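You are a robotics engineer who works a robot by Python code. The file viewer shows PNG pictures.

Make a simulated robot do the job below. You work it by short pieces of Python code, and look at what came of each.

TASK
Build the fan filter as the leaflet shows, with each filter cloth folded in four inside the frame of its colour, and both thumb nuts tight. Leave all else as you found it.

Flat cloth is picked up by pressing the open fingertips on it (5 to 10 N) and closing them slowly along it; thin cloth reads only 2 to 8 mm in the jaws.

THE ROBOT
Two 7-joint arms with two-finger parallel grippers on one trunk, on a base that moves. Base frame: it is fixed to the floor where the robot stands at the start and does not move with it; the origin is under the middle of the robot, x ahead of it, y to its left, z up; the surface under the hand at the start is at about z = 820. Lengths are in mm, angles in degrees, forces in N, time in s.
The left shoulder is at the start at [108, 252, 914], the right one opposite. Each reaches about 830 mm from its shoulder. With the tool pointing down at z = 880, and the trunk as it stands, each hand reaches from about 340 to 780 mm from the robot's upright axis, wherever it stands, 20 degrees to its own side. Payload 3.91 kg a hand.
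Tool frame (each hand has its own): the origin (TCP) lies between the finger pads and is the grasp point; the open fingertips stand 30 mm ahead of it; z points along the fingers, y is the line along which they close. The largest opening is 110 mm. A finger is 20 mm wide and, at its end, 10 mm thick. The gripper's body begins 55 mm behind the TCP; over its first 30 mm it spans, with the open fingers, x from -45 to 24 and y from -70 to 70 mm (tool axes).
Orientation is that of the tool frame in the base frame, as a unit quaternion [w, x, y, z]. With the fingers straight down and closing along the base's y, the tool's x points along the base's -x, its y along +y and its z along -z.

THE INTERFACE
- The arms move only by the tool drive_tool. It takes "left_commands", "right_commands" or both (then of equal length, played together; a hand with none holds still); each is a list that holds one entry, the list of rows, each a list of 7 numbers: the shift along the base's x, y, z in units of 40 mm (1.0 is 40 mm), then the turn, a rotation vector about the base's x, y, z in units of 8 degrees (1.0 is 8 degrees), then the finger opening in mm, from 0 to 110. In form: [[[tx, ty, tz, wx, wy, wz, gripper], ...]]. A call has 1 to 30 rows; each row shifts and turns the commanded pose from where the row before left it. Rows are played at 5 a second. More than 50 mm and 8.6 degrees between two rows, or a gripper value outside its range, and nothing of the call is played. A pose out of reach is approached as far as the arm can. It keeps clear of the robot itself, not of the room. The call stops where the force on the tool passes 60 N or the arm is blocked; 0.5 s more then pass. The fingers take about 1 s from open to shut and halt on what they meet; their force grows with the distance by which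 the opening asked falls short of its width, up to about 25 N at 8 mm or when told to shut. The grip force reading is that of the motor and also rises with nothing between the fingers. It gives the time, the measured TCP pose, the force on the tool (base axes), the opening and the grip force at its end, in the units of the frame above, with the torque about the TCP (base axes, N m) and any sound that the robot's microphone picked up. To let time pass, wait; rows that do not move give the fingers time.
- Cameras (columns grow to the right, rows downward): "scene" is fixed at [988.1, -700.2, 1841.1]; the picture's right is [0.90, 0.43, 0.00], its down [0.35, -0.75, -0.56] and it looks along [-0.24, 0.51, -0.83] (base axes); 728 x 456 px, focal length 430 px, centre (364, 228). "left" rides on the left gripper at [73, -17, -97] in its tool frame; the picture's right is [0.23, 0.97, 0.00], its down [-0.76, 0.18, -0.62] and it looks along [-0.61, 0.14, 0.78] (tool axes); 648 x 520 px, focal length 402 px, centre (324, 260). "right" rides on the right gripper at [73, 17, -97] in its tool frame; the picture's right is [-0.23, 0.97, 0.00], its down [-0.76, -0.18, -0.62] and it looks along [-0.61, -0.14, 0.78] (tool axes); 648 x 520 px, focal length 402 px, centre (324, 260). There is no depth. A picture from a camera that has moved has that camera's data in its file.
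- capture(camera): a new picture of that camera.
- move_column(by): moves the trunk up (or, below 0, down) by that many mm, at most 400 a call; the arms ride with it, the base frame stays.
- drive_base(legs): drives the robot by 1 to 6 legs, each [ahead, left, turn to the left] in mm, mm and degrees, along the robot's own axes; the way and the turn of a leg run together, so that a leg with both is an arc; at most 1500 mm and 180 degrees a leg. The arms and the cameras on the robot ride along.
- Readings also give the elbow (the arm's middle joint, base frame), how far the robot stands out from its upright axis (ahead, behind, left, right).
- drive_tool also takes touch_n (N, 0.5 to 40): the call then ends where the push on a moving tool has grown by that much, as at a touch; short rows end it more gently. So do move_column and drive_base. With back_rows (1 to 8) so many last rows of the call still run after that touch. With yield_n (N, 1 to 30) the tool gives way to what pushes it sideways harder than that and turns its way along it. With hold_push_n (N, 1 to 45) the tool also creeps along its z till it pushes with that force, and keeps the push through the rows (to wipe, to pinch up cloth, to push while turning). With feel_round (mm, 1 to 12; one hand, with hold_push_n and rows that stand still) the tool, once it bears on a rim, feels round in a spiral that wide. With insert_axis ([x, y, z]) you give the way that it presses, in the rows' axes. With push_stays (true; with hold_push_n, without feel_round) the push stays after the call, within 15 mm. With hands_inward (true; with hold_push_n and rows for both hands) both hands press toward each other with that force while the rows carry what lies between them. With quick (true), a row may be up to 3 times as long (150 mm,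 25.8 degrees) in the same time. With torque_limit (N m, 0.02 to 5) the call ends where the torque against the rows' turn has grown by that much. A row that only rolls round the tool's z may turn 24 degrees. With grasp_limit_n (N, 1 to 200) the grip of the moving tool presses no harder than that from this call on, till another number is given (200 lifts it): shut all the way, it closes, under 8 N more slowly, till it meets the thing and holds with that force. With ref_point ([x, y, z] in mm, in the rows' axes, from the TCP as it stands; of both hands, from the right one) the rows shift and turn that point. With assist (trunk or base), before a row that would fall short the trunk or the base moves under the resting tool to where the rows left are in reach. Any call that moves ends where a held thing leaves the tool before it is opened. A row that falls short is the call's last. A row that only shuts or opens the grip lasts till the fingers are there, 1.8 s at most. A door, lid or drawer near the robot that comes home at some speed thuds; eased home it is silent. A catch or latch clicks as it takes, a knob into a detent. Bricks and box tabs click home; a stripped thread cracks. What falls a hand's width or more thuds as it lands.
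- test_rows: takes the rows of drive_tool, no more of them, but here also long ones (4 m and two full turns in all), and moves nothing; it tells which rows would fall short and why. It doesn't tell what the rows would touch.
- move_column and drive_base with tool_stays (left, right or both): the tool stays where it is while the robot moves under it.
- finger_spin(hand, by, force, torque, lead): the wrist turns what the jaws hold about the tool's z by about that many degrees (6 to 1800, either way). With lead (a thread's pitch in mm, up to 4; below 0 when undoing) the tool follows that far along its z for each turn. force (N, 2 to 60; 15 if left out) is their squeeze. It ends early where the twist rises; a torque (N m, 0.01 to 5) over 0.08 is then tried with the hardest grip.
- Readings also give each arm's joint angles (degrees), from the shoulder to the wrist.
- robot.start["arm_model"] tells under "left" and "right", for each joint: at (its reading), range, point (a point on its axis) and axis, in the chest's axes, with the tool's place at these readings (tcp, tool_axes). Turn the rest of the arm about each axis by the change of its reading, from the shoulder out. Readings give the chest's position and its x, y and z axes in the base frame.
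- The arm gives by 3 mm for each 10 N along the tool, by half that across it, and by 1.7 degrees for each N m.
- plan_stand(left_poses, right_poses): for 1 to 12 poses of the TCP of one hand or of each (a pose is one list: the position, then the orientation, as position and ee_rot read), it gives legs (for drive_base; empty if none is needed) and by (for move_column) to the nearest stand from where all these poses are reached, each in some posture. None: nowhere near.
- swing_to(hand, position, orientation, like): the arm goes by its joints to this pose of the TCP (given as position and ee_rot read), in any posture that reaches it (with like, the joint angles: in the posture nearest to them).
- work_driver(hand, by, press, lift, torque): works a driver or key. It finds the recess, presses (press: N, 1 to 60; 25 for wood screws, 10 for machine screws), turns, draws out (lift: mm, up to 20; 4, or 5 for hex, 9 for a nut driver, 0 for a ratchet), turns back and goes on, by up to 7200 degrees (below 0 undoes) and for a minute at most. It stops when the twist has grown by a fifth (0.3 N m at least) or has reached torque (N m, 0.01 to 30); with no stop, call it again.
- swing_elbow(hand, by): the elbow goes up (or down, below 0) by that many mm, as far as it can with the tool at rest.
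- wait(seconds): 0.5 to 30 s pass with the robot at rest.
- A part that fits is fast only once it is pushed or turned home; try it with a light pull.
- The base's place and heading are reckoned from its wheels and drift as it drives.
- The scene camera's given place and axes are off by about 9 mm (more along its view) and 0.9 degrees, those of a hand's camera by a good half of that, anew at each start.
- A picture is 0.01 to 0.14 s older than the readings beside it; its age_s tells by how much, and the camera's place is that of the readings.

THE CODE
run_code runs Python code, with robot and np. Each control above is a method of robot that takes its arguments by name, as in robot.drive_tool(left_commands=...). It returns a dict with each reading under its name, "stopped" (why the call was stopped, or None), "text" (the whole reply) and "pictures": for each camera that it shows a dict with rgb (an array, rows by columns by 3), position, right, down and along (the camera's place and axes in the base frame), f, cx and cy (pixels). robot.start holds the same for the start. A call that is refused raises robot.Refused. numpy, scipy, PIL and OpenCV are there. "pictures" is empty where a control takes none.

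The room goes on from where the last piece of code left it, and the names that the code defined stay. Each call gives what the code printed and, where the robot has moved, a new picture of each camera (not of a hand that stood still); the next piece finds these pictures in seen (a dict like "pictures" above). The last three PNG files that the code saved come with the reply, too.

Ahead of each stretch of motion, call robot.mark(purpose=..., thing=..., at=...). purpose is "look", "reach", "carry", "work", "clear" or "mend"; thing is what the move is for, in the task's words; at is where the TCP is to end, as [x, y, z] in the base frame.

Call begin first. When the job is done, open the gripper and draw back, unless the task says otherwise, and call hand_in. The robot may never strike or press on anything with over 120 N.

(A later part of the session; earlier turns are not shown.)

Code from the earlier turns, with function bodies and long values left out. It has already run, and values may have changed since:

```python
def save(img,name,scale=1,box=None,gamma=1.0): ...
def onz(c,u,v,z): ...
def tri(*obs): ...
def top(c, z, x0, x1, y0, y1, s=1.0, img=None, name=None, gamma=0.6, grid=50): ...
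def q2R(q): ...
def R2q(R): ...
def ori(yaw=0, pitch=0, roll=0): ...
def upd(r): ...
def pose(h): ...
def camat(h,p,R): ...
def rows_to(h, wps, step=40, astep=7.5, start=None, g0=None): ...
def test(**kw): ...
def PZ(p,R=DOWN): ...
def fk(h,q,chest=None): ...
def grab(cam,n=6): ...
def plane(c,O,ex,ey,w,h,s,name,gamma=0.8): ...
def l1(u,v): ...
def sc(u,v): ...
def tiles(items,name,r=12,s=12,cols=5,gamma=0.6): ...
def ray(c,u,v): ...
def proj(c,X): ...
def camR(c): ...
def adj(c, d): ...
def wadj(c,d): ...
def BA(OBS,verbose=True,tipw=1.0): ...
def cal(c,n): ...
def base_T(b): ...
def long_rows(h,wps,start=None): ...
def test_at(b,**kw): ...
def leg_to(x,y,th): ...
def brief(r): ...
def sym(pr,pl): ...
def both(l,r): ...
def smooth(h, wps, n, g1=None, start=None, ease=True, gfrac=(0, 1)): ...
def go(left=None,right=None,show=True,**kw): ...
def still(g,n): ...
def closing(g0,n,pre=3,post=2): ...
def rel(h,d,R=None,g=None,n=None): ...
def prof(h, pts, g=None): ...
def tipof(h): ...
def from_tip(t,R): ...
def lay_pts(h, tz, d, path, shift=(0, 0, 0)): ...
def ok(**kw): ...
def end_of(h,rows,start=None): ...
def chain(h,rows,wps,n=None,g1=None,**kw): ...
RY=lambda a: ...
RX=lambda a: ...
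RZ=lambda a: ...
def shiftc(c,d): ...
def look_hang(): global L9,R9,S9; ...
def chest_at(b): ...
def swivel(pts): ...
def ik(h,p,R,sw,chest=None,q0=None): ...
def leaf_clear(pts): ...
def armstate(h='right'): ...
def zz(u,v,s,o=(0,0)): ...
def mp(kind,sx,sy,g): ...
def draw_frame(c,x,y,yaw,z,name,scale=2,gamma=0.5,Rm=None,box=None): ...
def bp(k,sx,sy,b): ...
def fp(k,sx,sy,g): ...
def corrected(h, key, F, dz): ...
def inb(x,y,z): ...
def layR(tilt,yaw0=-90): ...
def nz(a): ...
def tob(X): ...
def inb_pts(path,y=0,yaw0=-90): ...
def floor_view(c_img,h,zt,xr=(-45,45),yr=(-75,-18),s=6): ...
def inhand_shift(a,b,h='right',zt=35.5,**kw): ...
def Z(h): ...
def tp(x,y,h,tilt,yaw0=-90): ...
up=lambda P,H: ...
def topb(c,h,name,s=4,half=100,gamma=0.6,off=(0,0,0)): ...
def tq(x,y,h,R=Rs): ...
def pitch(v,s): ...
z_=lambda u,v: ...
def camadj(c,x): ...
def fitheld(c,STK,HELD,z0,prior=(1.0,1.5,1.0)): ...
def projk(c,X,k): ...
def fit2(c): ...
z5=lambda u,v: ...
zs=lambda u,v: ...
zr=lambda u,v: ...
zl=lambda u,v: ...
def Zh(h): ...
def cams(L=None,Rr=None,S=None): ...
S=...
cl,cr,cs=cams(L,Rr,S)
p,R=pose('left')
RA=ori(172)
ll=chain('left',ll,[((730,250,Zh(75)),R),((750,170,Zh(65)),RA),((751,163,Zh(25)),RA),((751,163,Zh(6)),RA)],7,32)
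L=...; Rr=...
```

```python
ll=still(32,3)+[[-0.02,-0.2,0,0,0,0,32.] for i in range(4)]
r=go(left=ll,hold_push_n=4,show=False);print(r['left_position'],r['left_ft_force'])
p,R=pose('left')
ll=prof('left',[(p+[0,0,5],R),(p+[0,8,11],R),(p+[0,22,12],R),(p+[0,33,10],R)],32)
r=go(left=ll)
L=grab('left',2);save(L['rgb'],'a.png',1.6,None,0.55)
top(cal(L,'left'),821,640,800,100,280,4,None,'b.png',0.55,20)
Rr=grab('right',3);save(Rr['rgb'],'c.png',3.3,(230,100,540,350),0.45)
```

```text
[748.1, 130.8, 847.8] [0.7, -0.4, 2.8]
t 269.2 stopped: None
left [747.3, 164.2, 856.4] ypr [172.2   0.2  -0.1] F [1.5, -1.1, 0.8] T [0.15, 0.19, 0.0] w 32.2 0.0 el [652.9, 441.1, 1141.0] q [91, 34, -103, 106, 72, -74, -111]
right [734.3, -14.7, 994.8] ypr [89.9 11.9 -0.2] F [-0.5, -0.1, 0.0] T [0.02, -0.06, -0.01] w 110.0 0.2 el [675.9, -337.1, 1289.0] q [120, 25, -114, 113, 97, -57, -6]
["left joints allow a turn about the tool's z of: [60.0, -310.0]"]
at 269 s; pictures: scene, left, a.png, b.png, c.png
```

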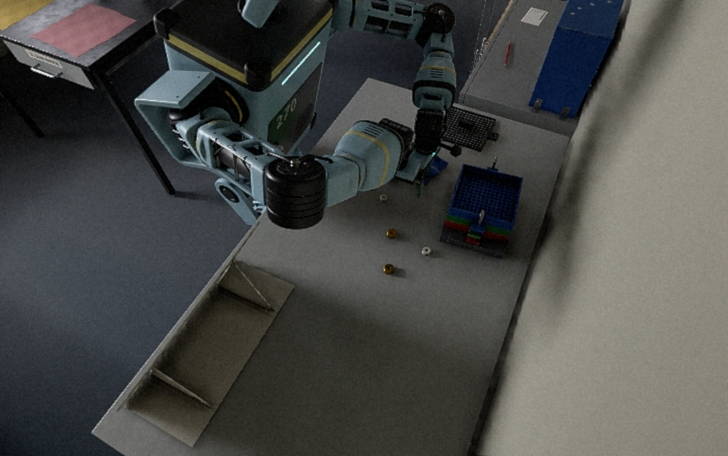

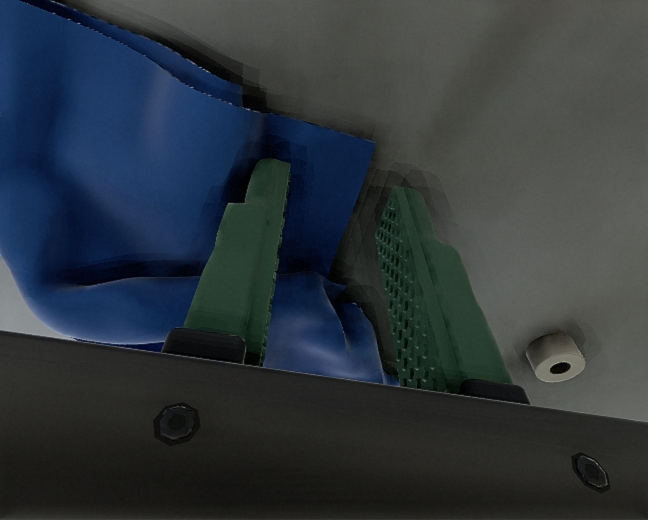

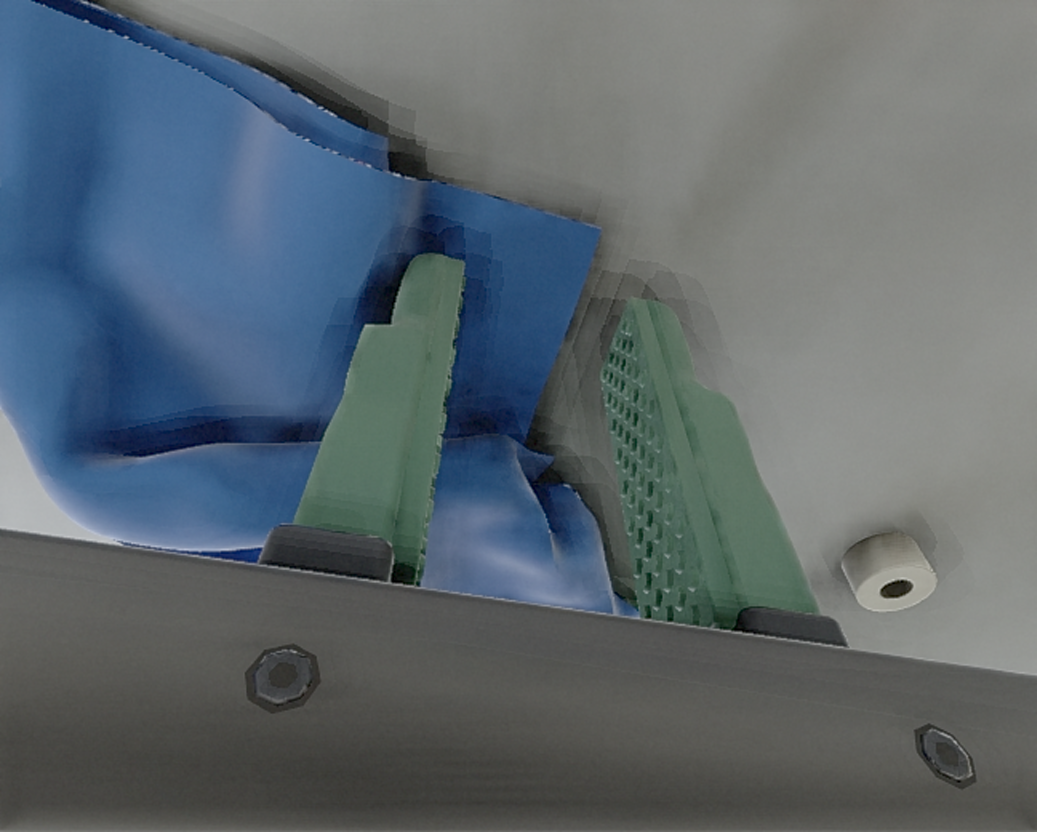

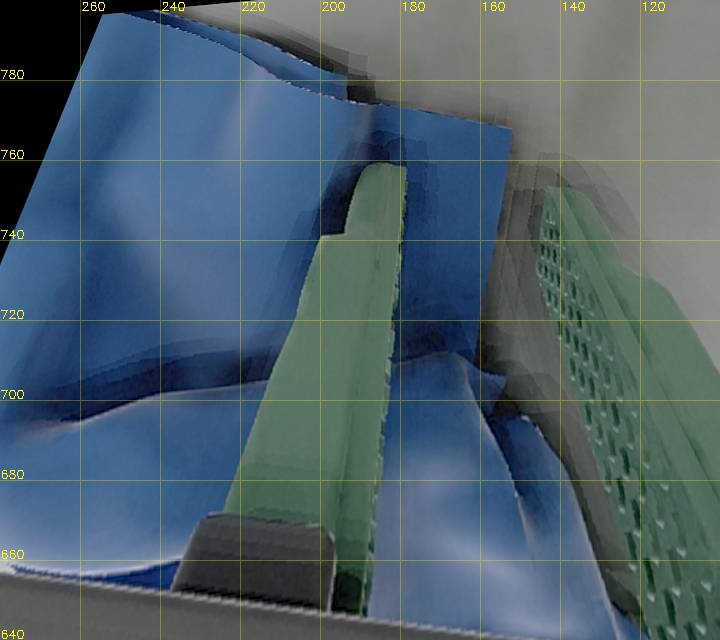

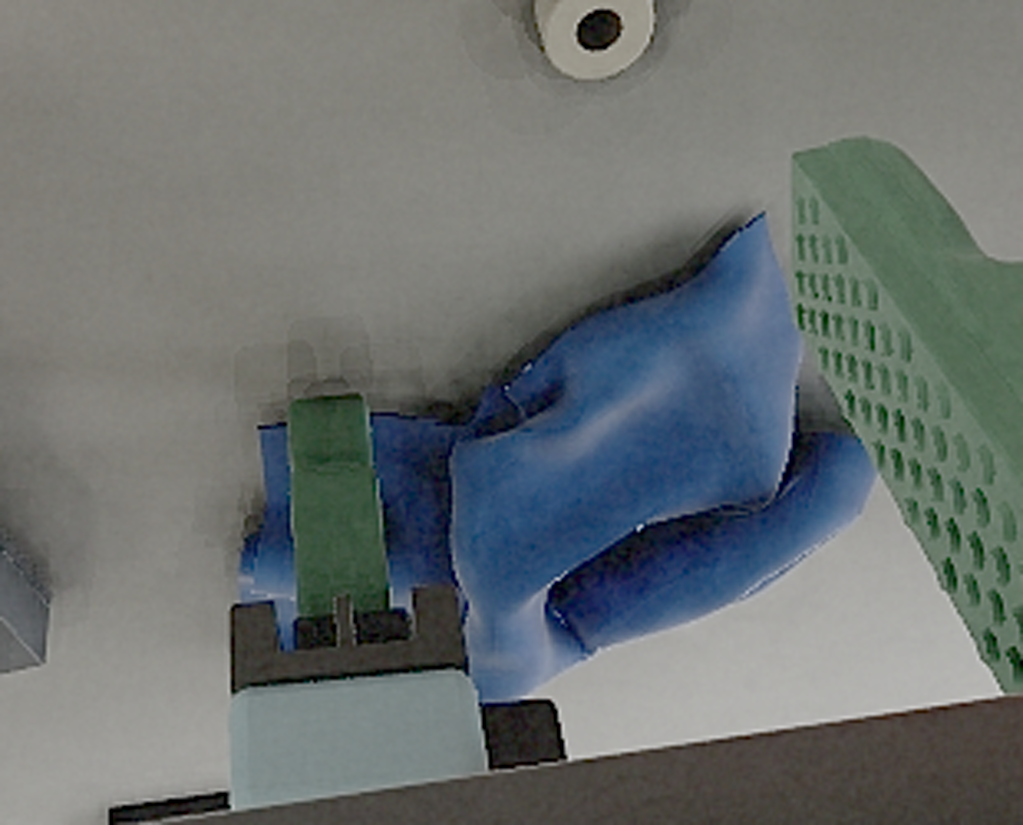

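```python
RA2=RX(1.5)*ori(172)
ll=prof('left',[((753,171,856),RA2),((757,174.7,853),RA2)],28)
r=go(left=ll,show=False)
r=go(left=closing(28,7,3,2),hold_push_n=9)
L=grab('left',2);save(L['rgb'],'a.png',1.6,None,0.55)
Rr=grab('right',3);save(Rr['rgb'],'c.png',3.3,(230,100,540,350),0.45)
```

```text
t 278.2 stopped: None
left [758.7, 174.6, 847.4] ypr [171.8  -0.4  -1.5] F [0.4, 0.5, 9.5] T [0.19, 0.09, 0.01] w 3.2 5.8 el [652.0, 442.0, 1138.0] q [90, 34, -103, 104, 71, -74, -113]
right [734.3, -14.7, 995.1] ypr [90.  11.9 -0.2] F [-0.4, 0.2, -0.2] T [0.0, -0.04, -0.01] w 110.0 0.1 el [675.9, -337.1, 1289.0] q [120, 25, -114, 113, 97, -57, -6]
['left_mean force: [0.71, 0.28, 8.57]', 'right_mean force: [-0.37, -0.11, -0.09]', "left joints allow a turn about the tool's z of: [60.0, -320.0]"]
at 278 s; pictures: scene, left, a.png, c.png
```

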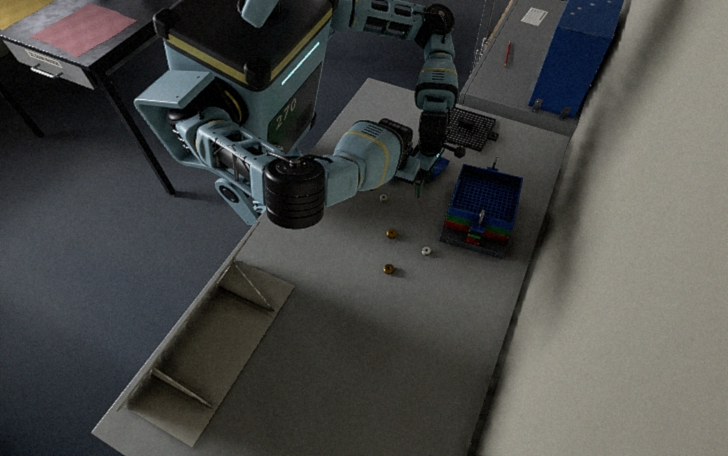

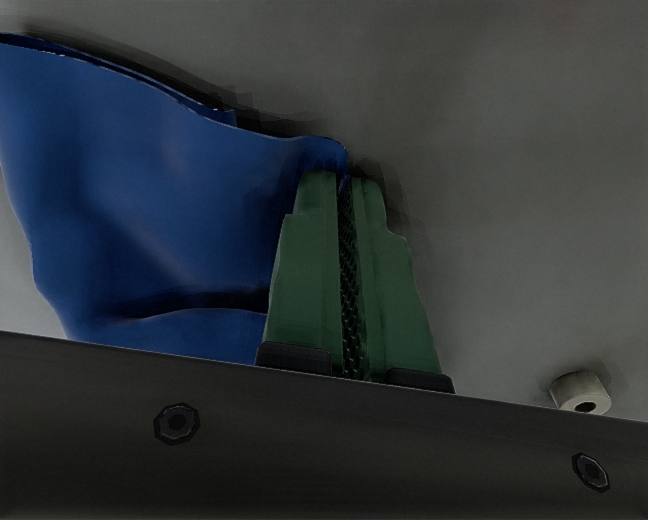

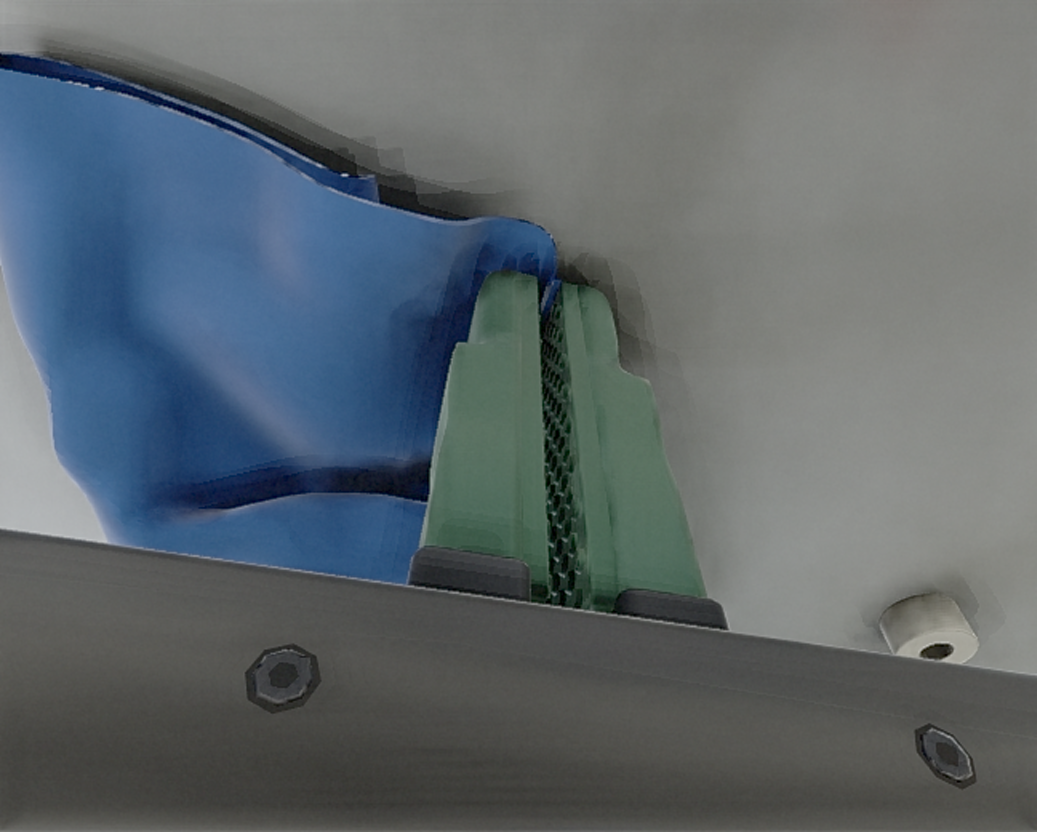

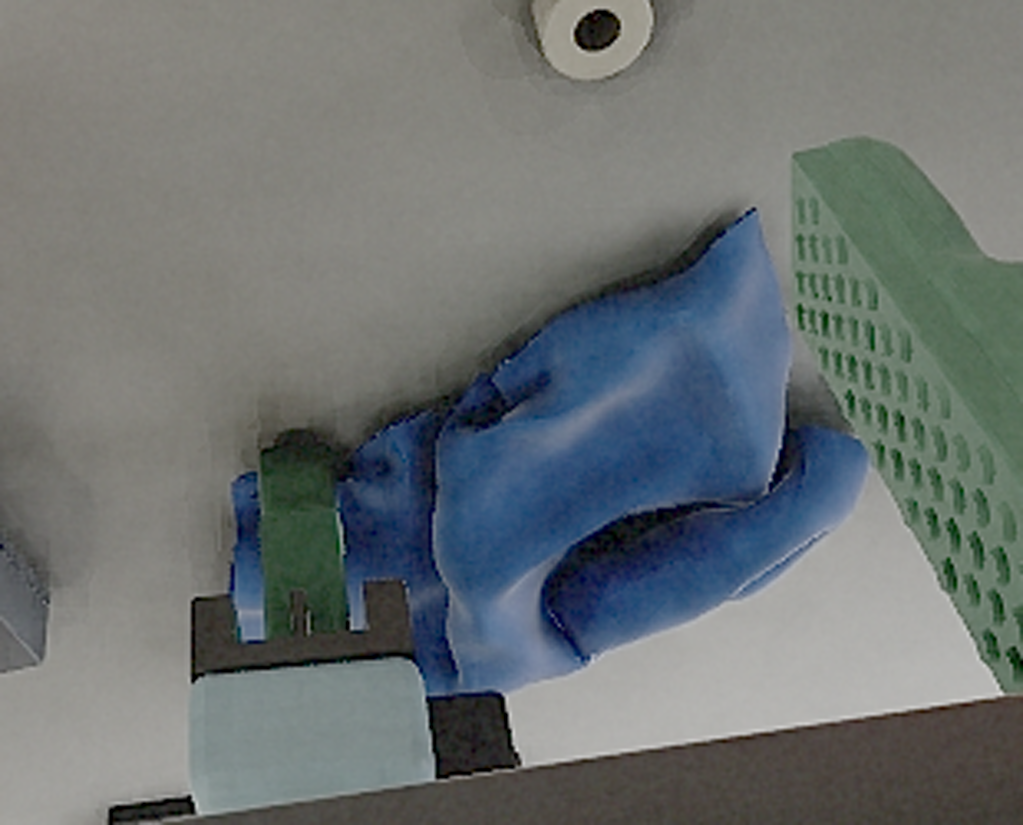

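```python
p,R=pose('left')
ll=prof('left',[(p+[0,0,3],R),(p+[0,0,10],R),(p+[1,2,22],R)],0)
ll=chain('left',ll,[((768,190,Zh(50)),ori(185)),((782,218,Zh(55)),ori(210))],8,0)
rr=still(110,3)+smooth('right',[((680,40,975),RX(6)*ori(70)),((640,95,935),ori(48))],8,50)
b=both(ll,rr)
print(onz(cal(Rr,'right'),*zz(755,209,3.3,(230,100)),824))
if ok(**b):
    r=go(**b)
    L=grab('left',2);save(L['rgb'],'a.png',1.6,None,0.55)
    Rr=grab('right',4);save(Rr['rgb'],'b.png',1.6,None,0.45)
    top(cal(Rr,'right'),825,590,770,60,240,4.5,None,'c.png',0.45,20)
```

```text
[643.35151799 103.62326391 824.        ]
t 280.9 stopped: None
left [781.0, 217.7, 899.0] ypr [-149.7    0.3    0.1] F [1.2, -0.9, 0.5] T [0.13, 0.16, -0.02] w 3.1 5.5 el [632.1, 480.0, 1157.1] q [92, 42, -96, 105, 76, -78, -84]
right [640.1, 94.7, 935.0] ypr [47.9  0.2  0.1] F [-0.3, 0.7, -0.1] T [-0.09, -0.05, 0.01] w 49.7 0.1 el [696.9, -173.0, 1270.0] q [116, -4, -116, 108, 92, -62, 60]
["left joints allow a turn about the tool's z of: [90.0, -260.0]", "right joints allow a turn about the tool's z of: [110.0, -230.0]"]
at 281 s; pictures: scene, right, left, a.png, b.png, c.png
```

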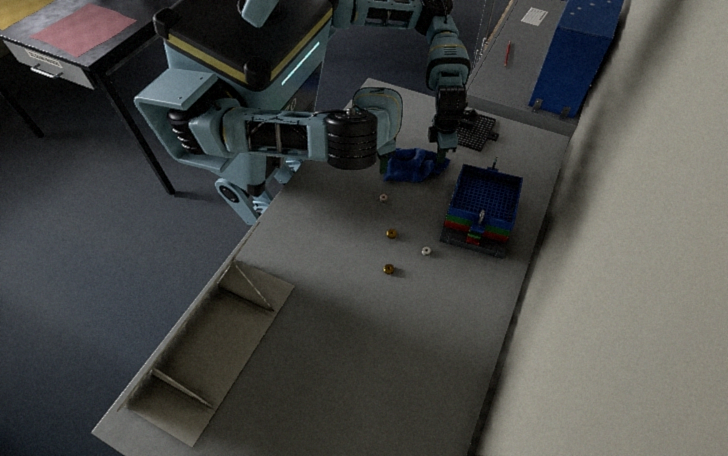

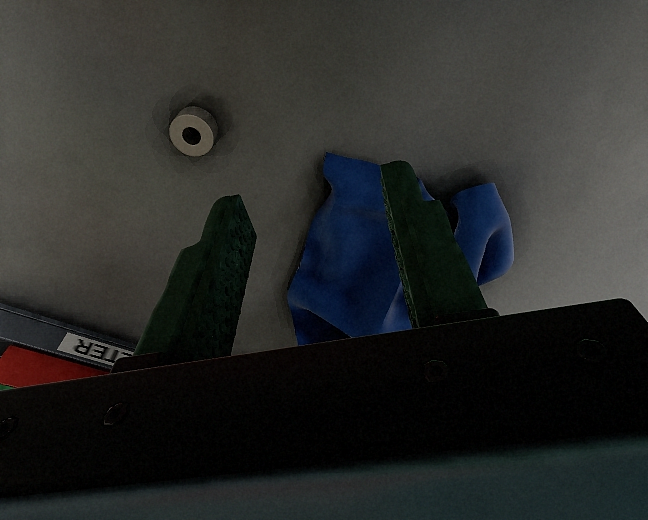

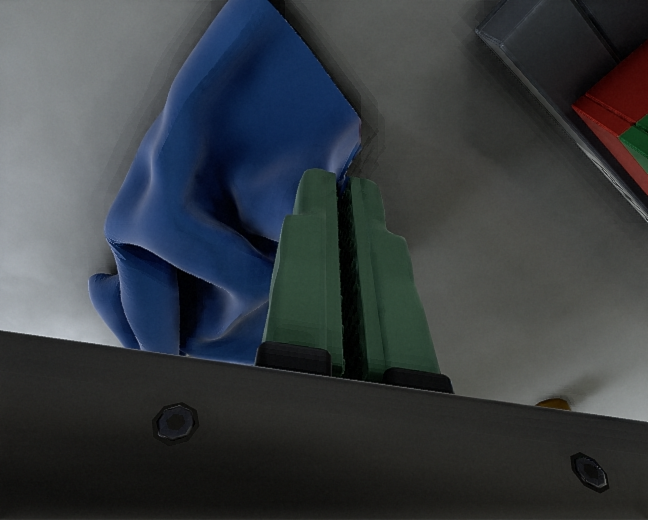

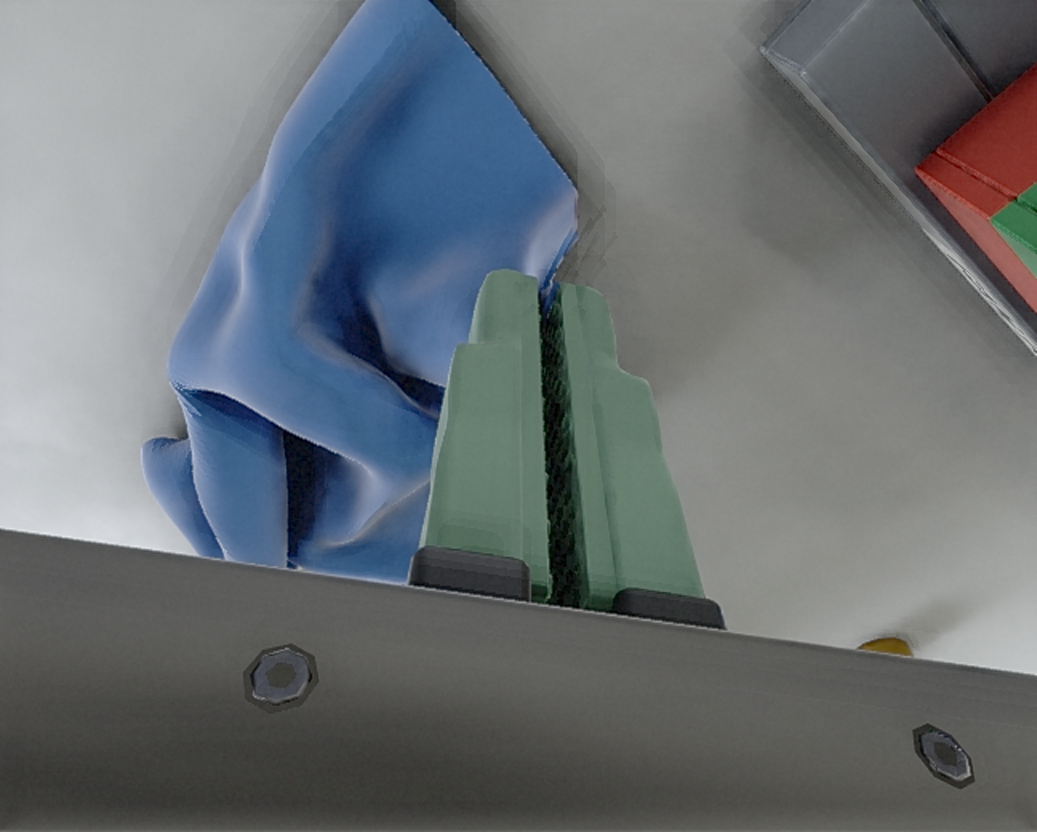

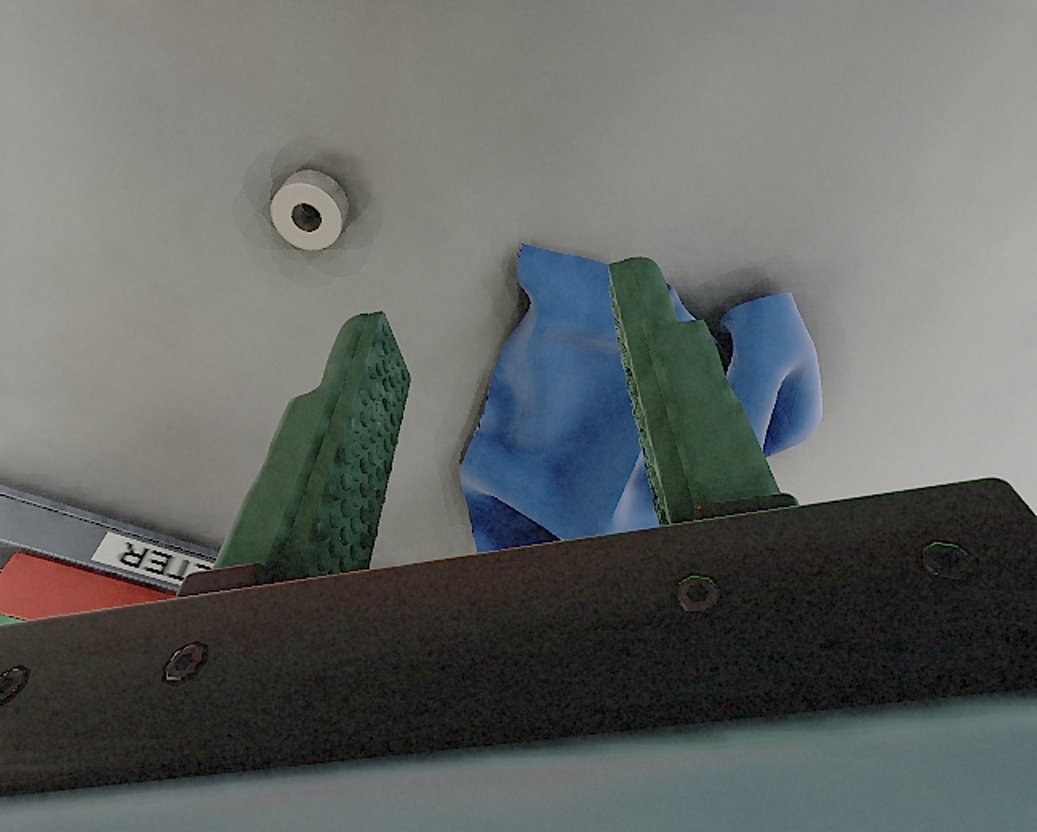

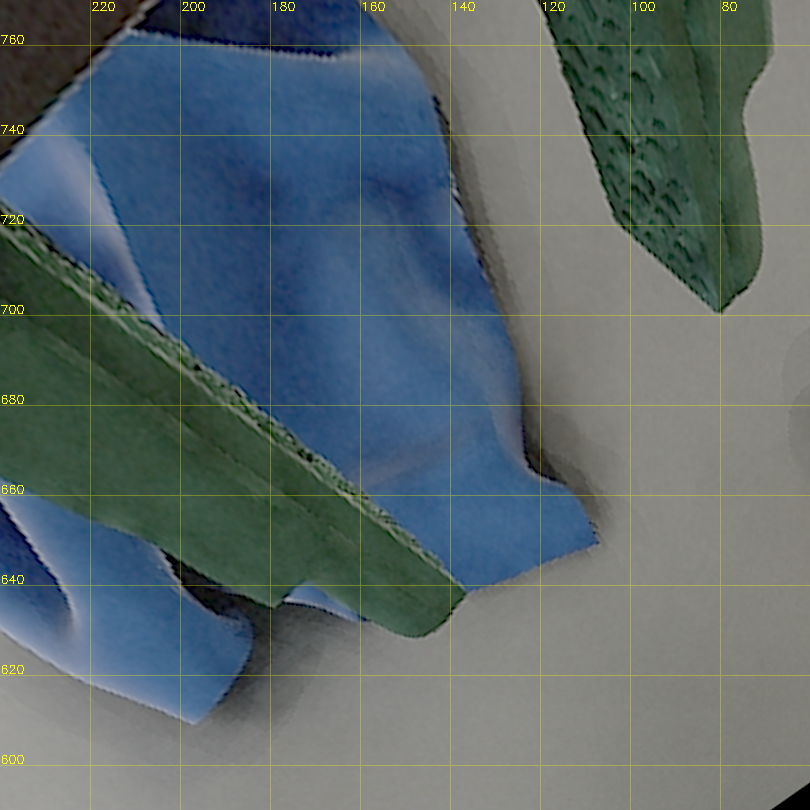

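```python
Rq=ori(20)
rr=smooth('right',[((649,130,915),ori(24)),((651.5,136,885),Rq),((651.5,136,860),Rq)],6,34)
if ok(right=rr):
    r=go(right=rr,show=False)
    Rr=grab('right',3);save(Rr['rgb'],'a.png',1.6,None,0.45)
    r=go(right=closing(34,8,3,2),hold_push_n=9)
    Rr=grab('right',3);save(Rr['rgb'],'b.png',1.6,None,0.45)
```

```text
t 290.9 stopped: None
left [780.5, 217.4, 899.0] ypr [-149.9    0.3    0.1] F [0.5, -0.9, 0.7] T [0.13, 0.08, 0.0] w 3.1 5.0 el [633.1, 479.0, 1159.9] q [93, 41, -97, 105, 77, -78, -84]
right [651.9, 136.4, 853.4] ypr [20.4  0.2  0.1] F [-1.1, 1.2, 8.6] T [-0.12, -0.12, 0.02] w 3.2 5.0 el [689.0, -130.2, 1195.9] q [103, -12, -120, 91, 86, -60, 84]
['left_mean force: [0.78, -0.91, 0.6]', 'right_mean force: [-1.16, 0.78, 8.41]', "right joints allow a turn about the tool's z of: [90.0, -250.0]"]
at 291 s; pictures: scene, right, a.png, b.png
```

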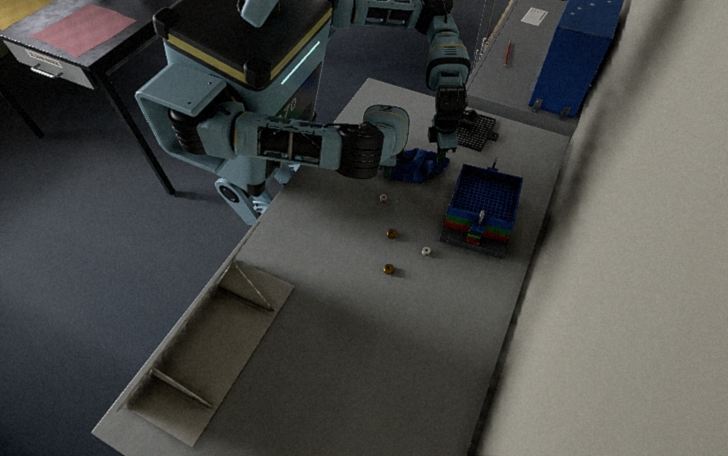

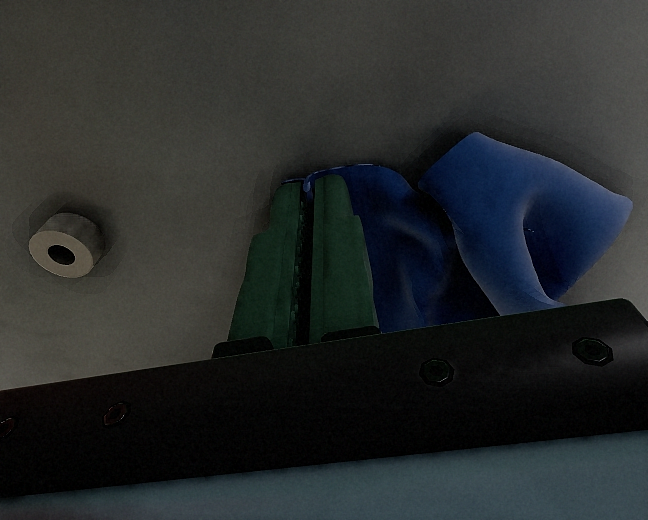

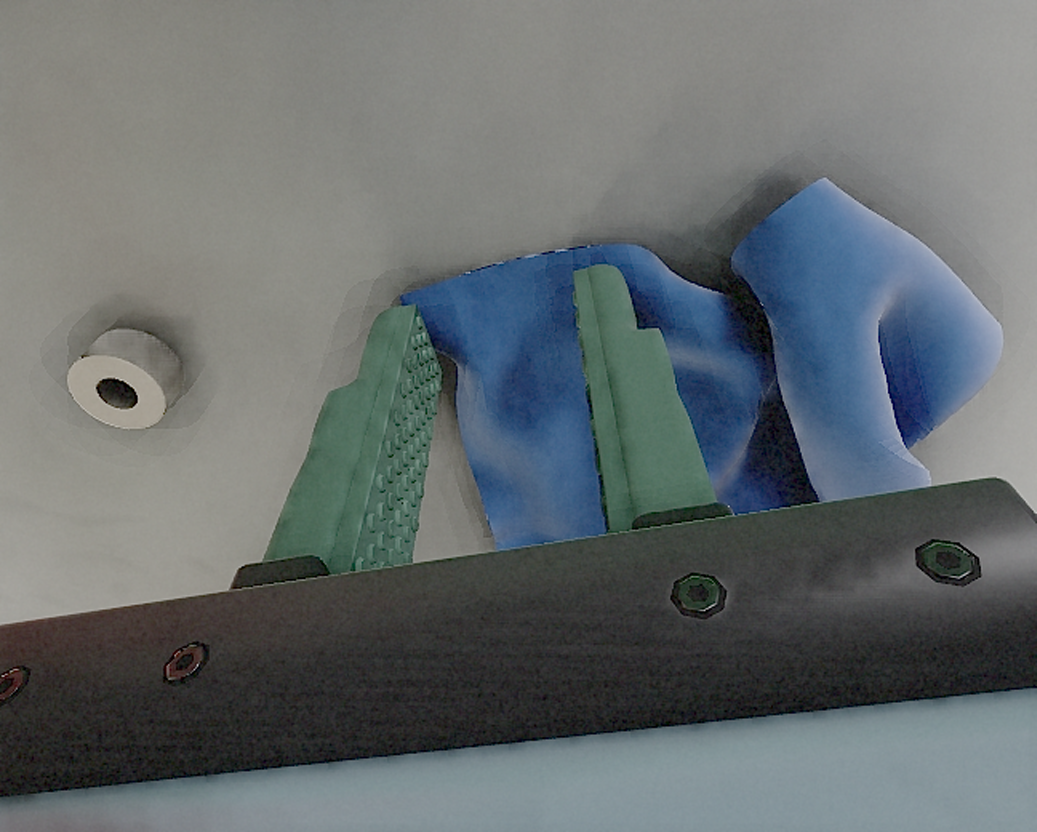

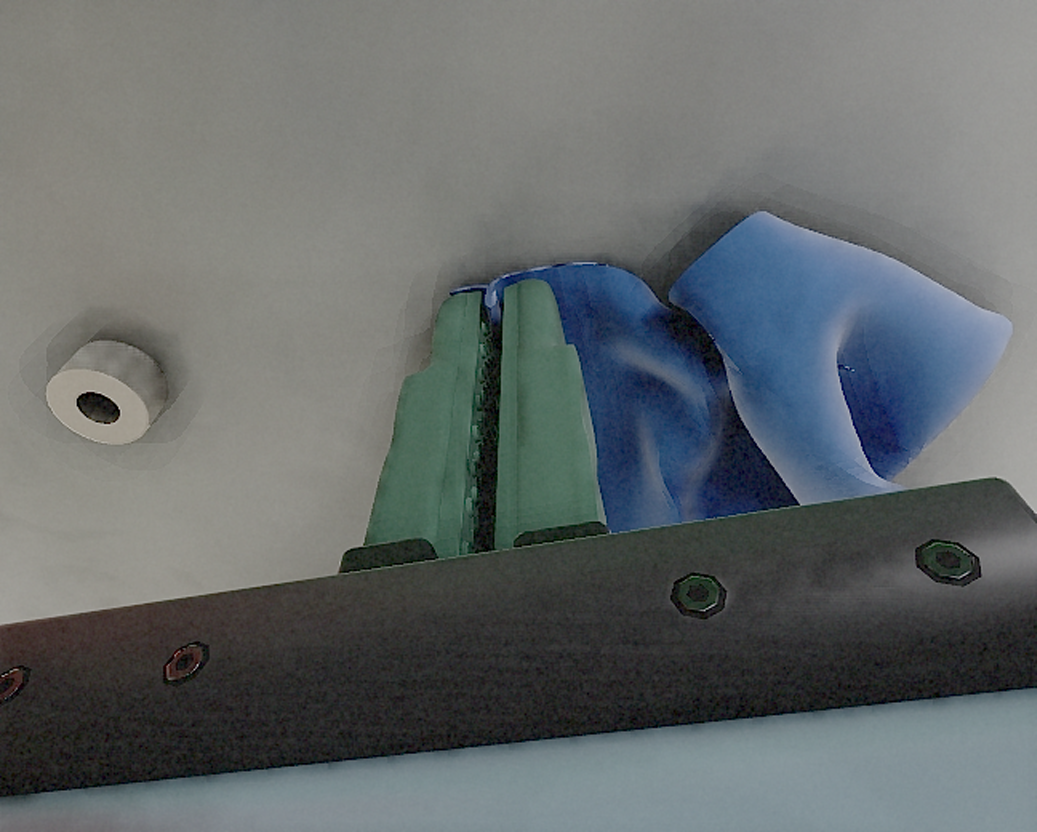

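```python
pl,Rl=pose('left');pr,Rr_=pose('right')
def pair(t,H=272,sep=203,ctr=(762,200)):
    k=np.clip((t-0.12)/0.88,0,1);k=k*k*(3-2*k)
    c0=(pl[:2]+pr[:2])/2;d0=pl[:2]-pr[:2];a0=np.arctan2(d0[1],d0[0]);s0=np.linalg.norm(d0)
    c=c0+(np.array(ctr)-c0)*k;a=a0+(np.pi/2-a0)*k;s=s0+(sep-s0)*k;u=np.array([np.cos(a),np.sin(a)])
    hz=t*t*(3-2*t)*0.6+0.4*t
    return (np.r_[c+u*s/2,pl[2]+(Zh(H)-pl[2])*hz],ori(210+60*k)),(np.r_[c-u*s/2,pr[2]+(Zh(H)+5-pr[2])*hz],ori(20.4+69.6*k))
P=[pair(t) for t in np.linspace(0,1,19)[1:]]
b=dict(left=prof('left',[x[0] for x in P],0),right=prof('right',[x[1] for x in P],0))
print(max(np.linalg.norm(x[3:6])*8 for x in b['right']))
if ok(**b):
    robot.mark(purpose='mend',thing='blue filter cloth (spread it again)',at=[762,301,1120])
    r=go(**b)
    L=grab('left',2);Rr=grab('right',3);S=grab('scene',6)
    save(L['rgb'],'a.png',1.5,None,0.55);save(Rr['rgb'],'b.png',1.5,None,0.5);save(S['rgb'],'c.png',6,(350,60,500,230),0.5)
```

```text
6.563617889949389
t 294.9 stopped: None
left [762.1, 302.2, 1119.3] ypr [-90.2   0.1   0.1] F [0.2, -0.1, 0.0] T [0.02, 0.03, -0.02] w 2.7 4.8 el [576.8, 543.0, 1255.0] q [113, 57, -84, 114, 99, -99, -32]
right [762.0, 97.7, 1120.6] ypr [89.5 -0.4  0.1] F [-0.6, -0.5, -0.3] T [0.08, -0.07, -0.01] w 2.9 3.5 el [688.8, -201.1, 1319.1] q [123, 1, -96, 84, 108, -87, -8]
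["left joints allow a turn about the tool's z of: [140.0, -200.0]", "right joints allow a turn about the tool's z of: [200.0, -160.0]"]
at 298 s; pictures: scene, right, left, a.png, b.png, c.png
```

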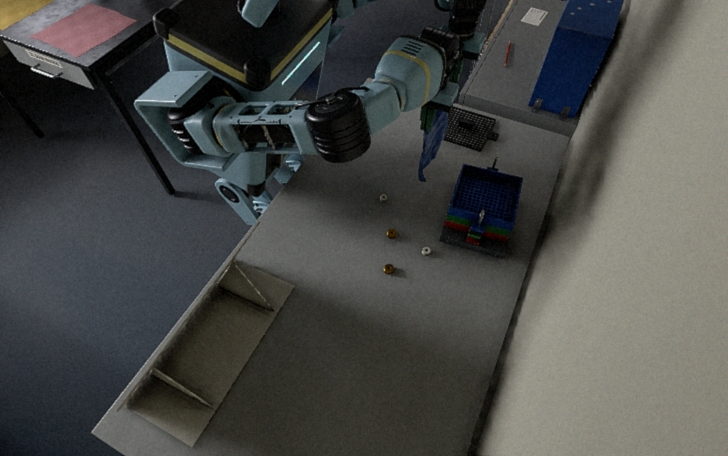

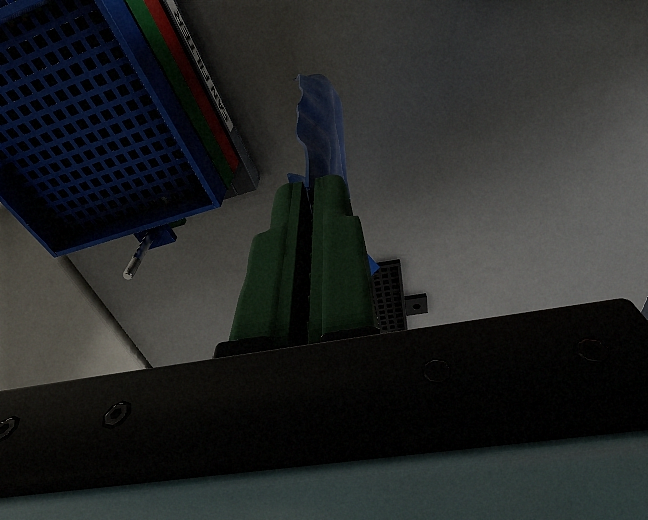

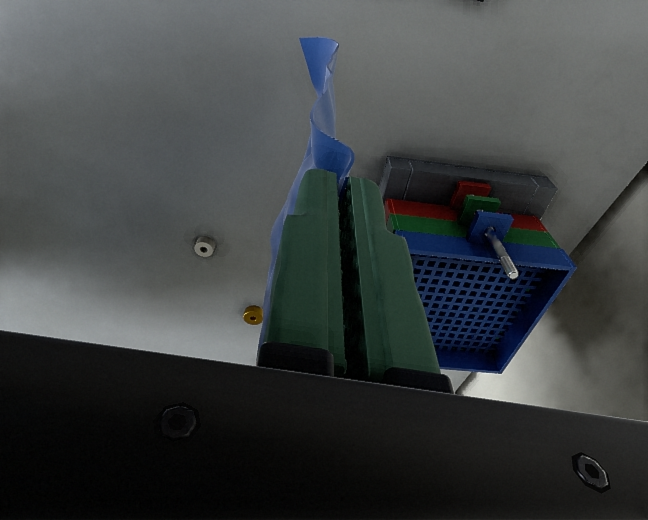

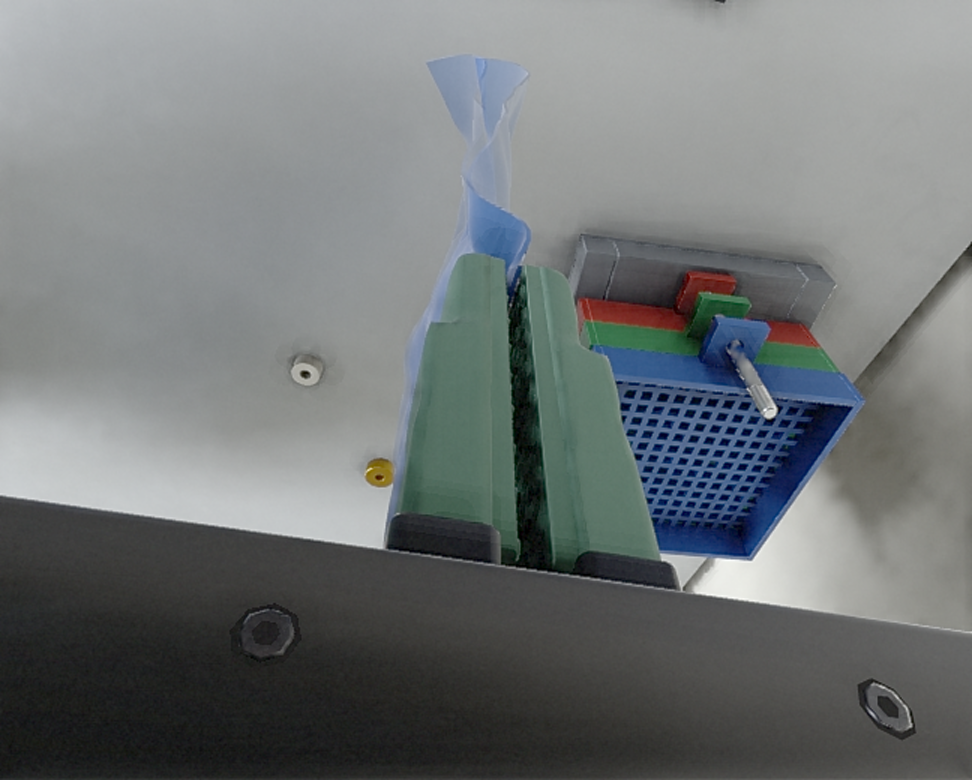

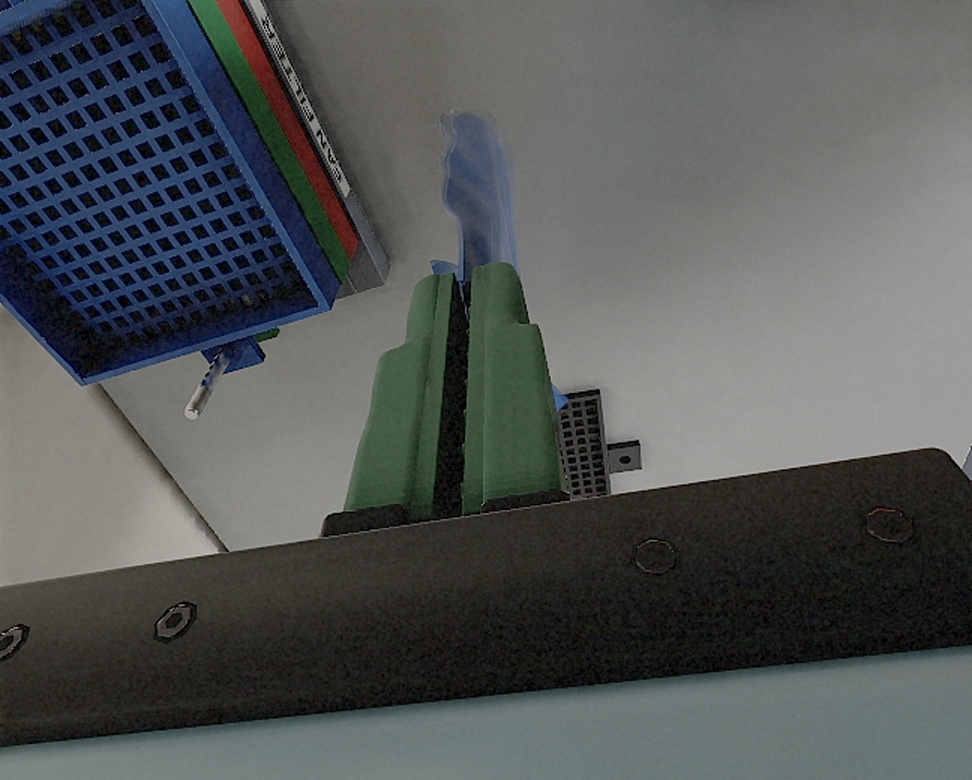

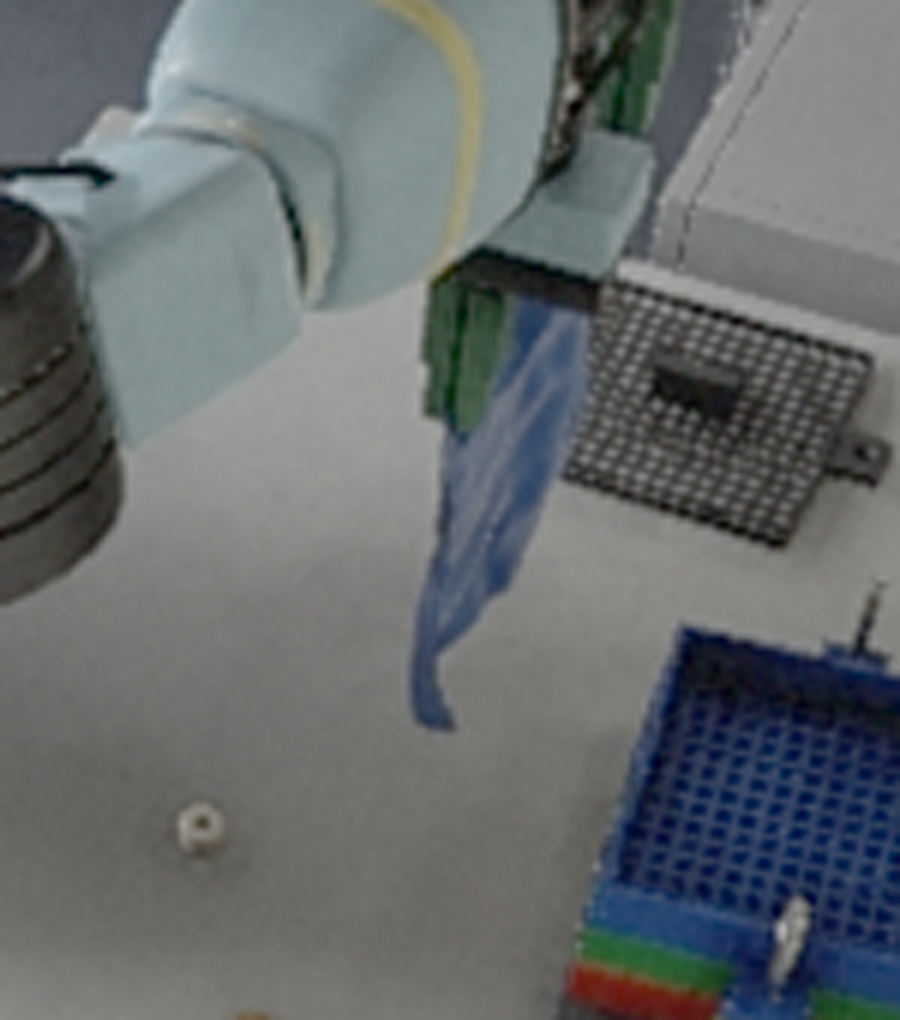

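```python
L=grab('left',1);Rr=grab('right',2);S=grab('scene',3);L32,R32,S32=L,Rr,S
cl,cr,cs=cams(L,Rr,S)
save(L['rgb'],'a.png',4,(250,20,400,200),0.55);save(Rr['rgb'],'b.png',4,(260,55,400,290),0.5);save(S['rgb'],'c.png',10,(400,95,470,195),0.5)
for h in (20,40,60,80):
    for y in(88,315):
        X=np.array([762,y,817.5+h]);print(h,y,'L',((proj(cl,X)-[250,20]+.5)*4).round(),'R',((proj(cr,X)-[260,55]+.5)*4).round(),'S',((proj(cs,X)-[400,95]+.5)*10).round())
```

```text
20 88 L [142. 886.] R [217. -34.] S [179. 998.]
20 315 L [329.  -2.] R [407. 800.] S [429. 496.]
40 88 L [136. 929.] R [214. -14.] S [184. 955.]
40 315 L [330.  17.] R [412. 843.] S [437. 450.]
60 88 L [130. 976.] R [212.   7.] S [190. 910.]
60 315 L [331.  38.] R [417. 888.] S [445. 403.]
80 88 L [ 123. 1026.] R [209.  31.] S [196. 864.]
80 315 L [332.  61.] R [423. 937.] S [453. 355.]
at 298 s; pictures: a.png, b.png, c.png
```

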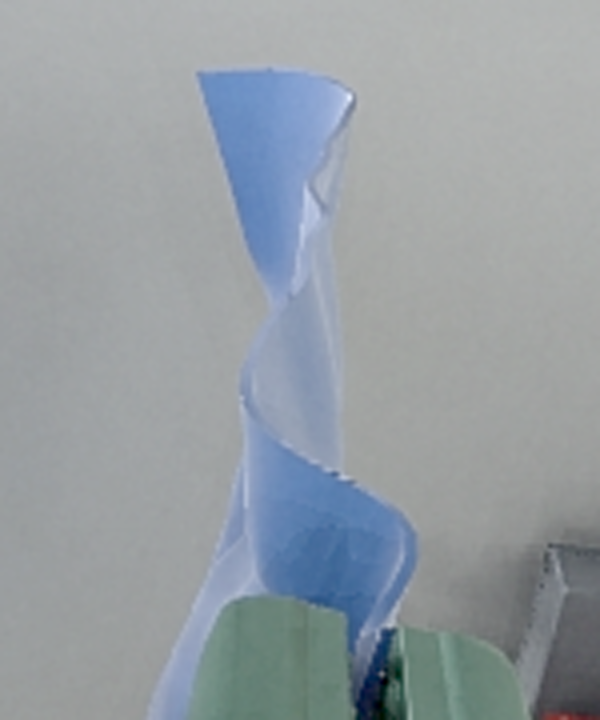

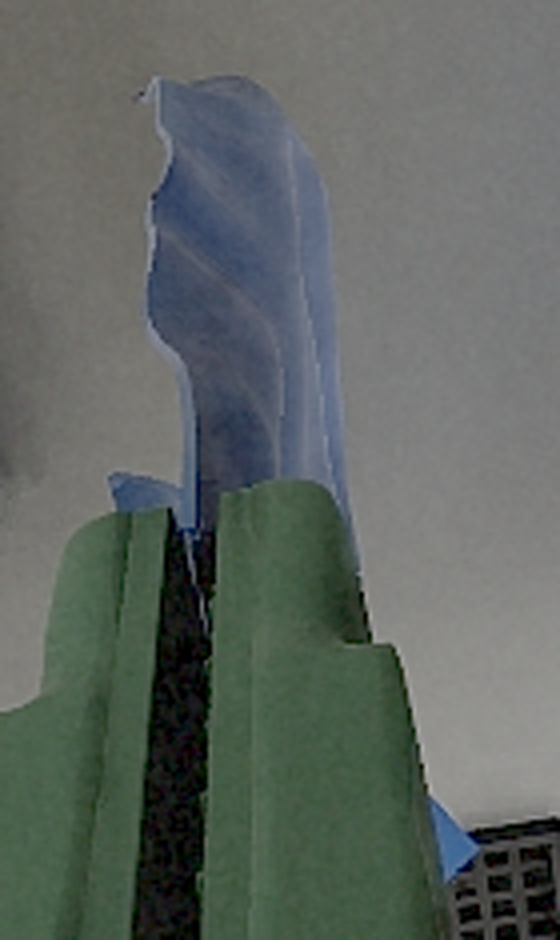

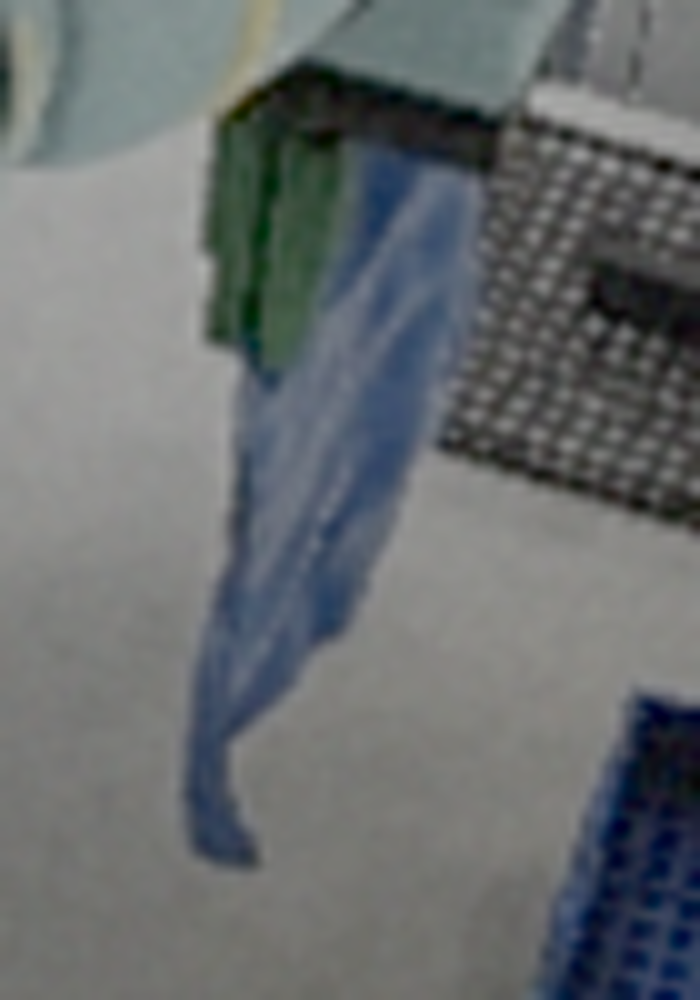

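```python
print('B2',tri((cs,*zz(258,866,10,(400,95))),(cr,*zz(135,100,4,(260,55)))))
print('A2',tri((cl,*zz(198,73,4,(250,20))),(cr,*zz(478,850,4,(260,55)))))
def two(path,yl=305,yr=96,g=0):
    l=[];r_=[]
    for w in path:
        x,h=w[:2];tl=w[2] if len(w)>2 else 0
        Rl=RY(-tl)*ori(-90);Rr_=RY(-tl)*ori(90)
        l.append((from_tip(np.array([x,yl,817.5+h]),Rl),Rl,g));r_.append((from_tip(np.array([x+4,yr,822.6+h]),Rr_),Rr_,g))
    return dict(left=prof('left',l),right=prof('right',r_))
path=[(768,268),(783,256),(801,240),(815,224),(821,211),(817,202),(806,196),(791,192),(774,186),(756,176),(737,162),(718,146),(699,129),(680,112),(662,97),(648,86),(642,80),(648,78),(664,77),(684,74),(703,68),(718,60),(726,54)]
b=two(path)
if ok(**b):
    robot.mark(purpose='work',thing='blue filter cloth (first fold again)',at=[760,305,850])
    r=go(**b)
    L=grab('left',2);Rr=grab('right',3);S=grab('scene',6);L33,R33,S33=L,Rr,S
    save(L['rgb'],'a.png',1.5,None,0.55);save(Rr['rgb'],'b.png',1.5,None,0.5);save(S['rgb'],'c.png',8,(370,110,480,215),0.5)
```

```text
B2 (array([778.27744371,  96.67276585, 894.96072143]), [array([ 0.1, -0. ]), array([ 0.3, -0.3])])
A2 (array([741.72765739, 304.31935647, 879.19725377]), [array([2.5, 0.7]), array([ 1.7, -0.2])])
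t 302.9 stopped: None
left [727.0, 305.2, 901.5] ypr [-90.2   0.2   0. ] F [0.2, -0.3, 0.0] T [-0.01, 0.04, -0.01] w 2.7 4.7 el [560.1, 553.1, 1169.9] q [91, 59, -97, 118, 74, -77, -29]
right [730.5, 95.8, 906.6] ypr [90.2 -0.1  0.1] F [-0.3, 0.2, -0.3] T [0.01, -0.04, 0.0] w 2.9 4.0 el [702.0, -191.1, 1206.1] q [105, 0, -111, 90, 89, -69, 0]
["left joints allow a turn about the tool's z of: [140.0, -200.0]", "right joints allow a turn about the tool's z of: [170.0, -170.0]"]
at 303 s; pictures: scene, right, left, a.png, b.png, c.png
```

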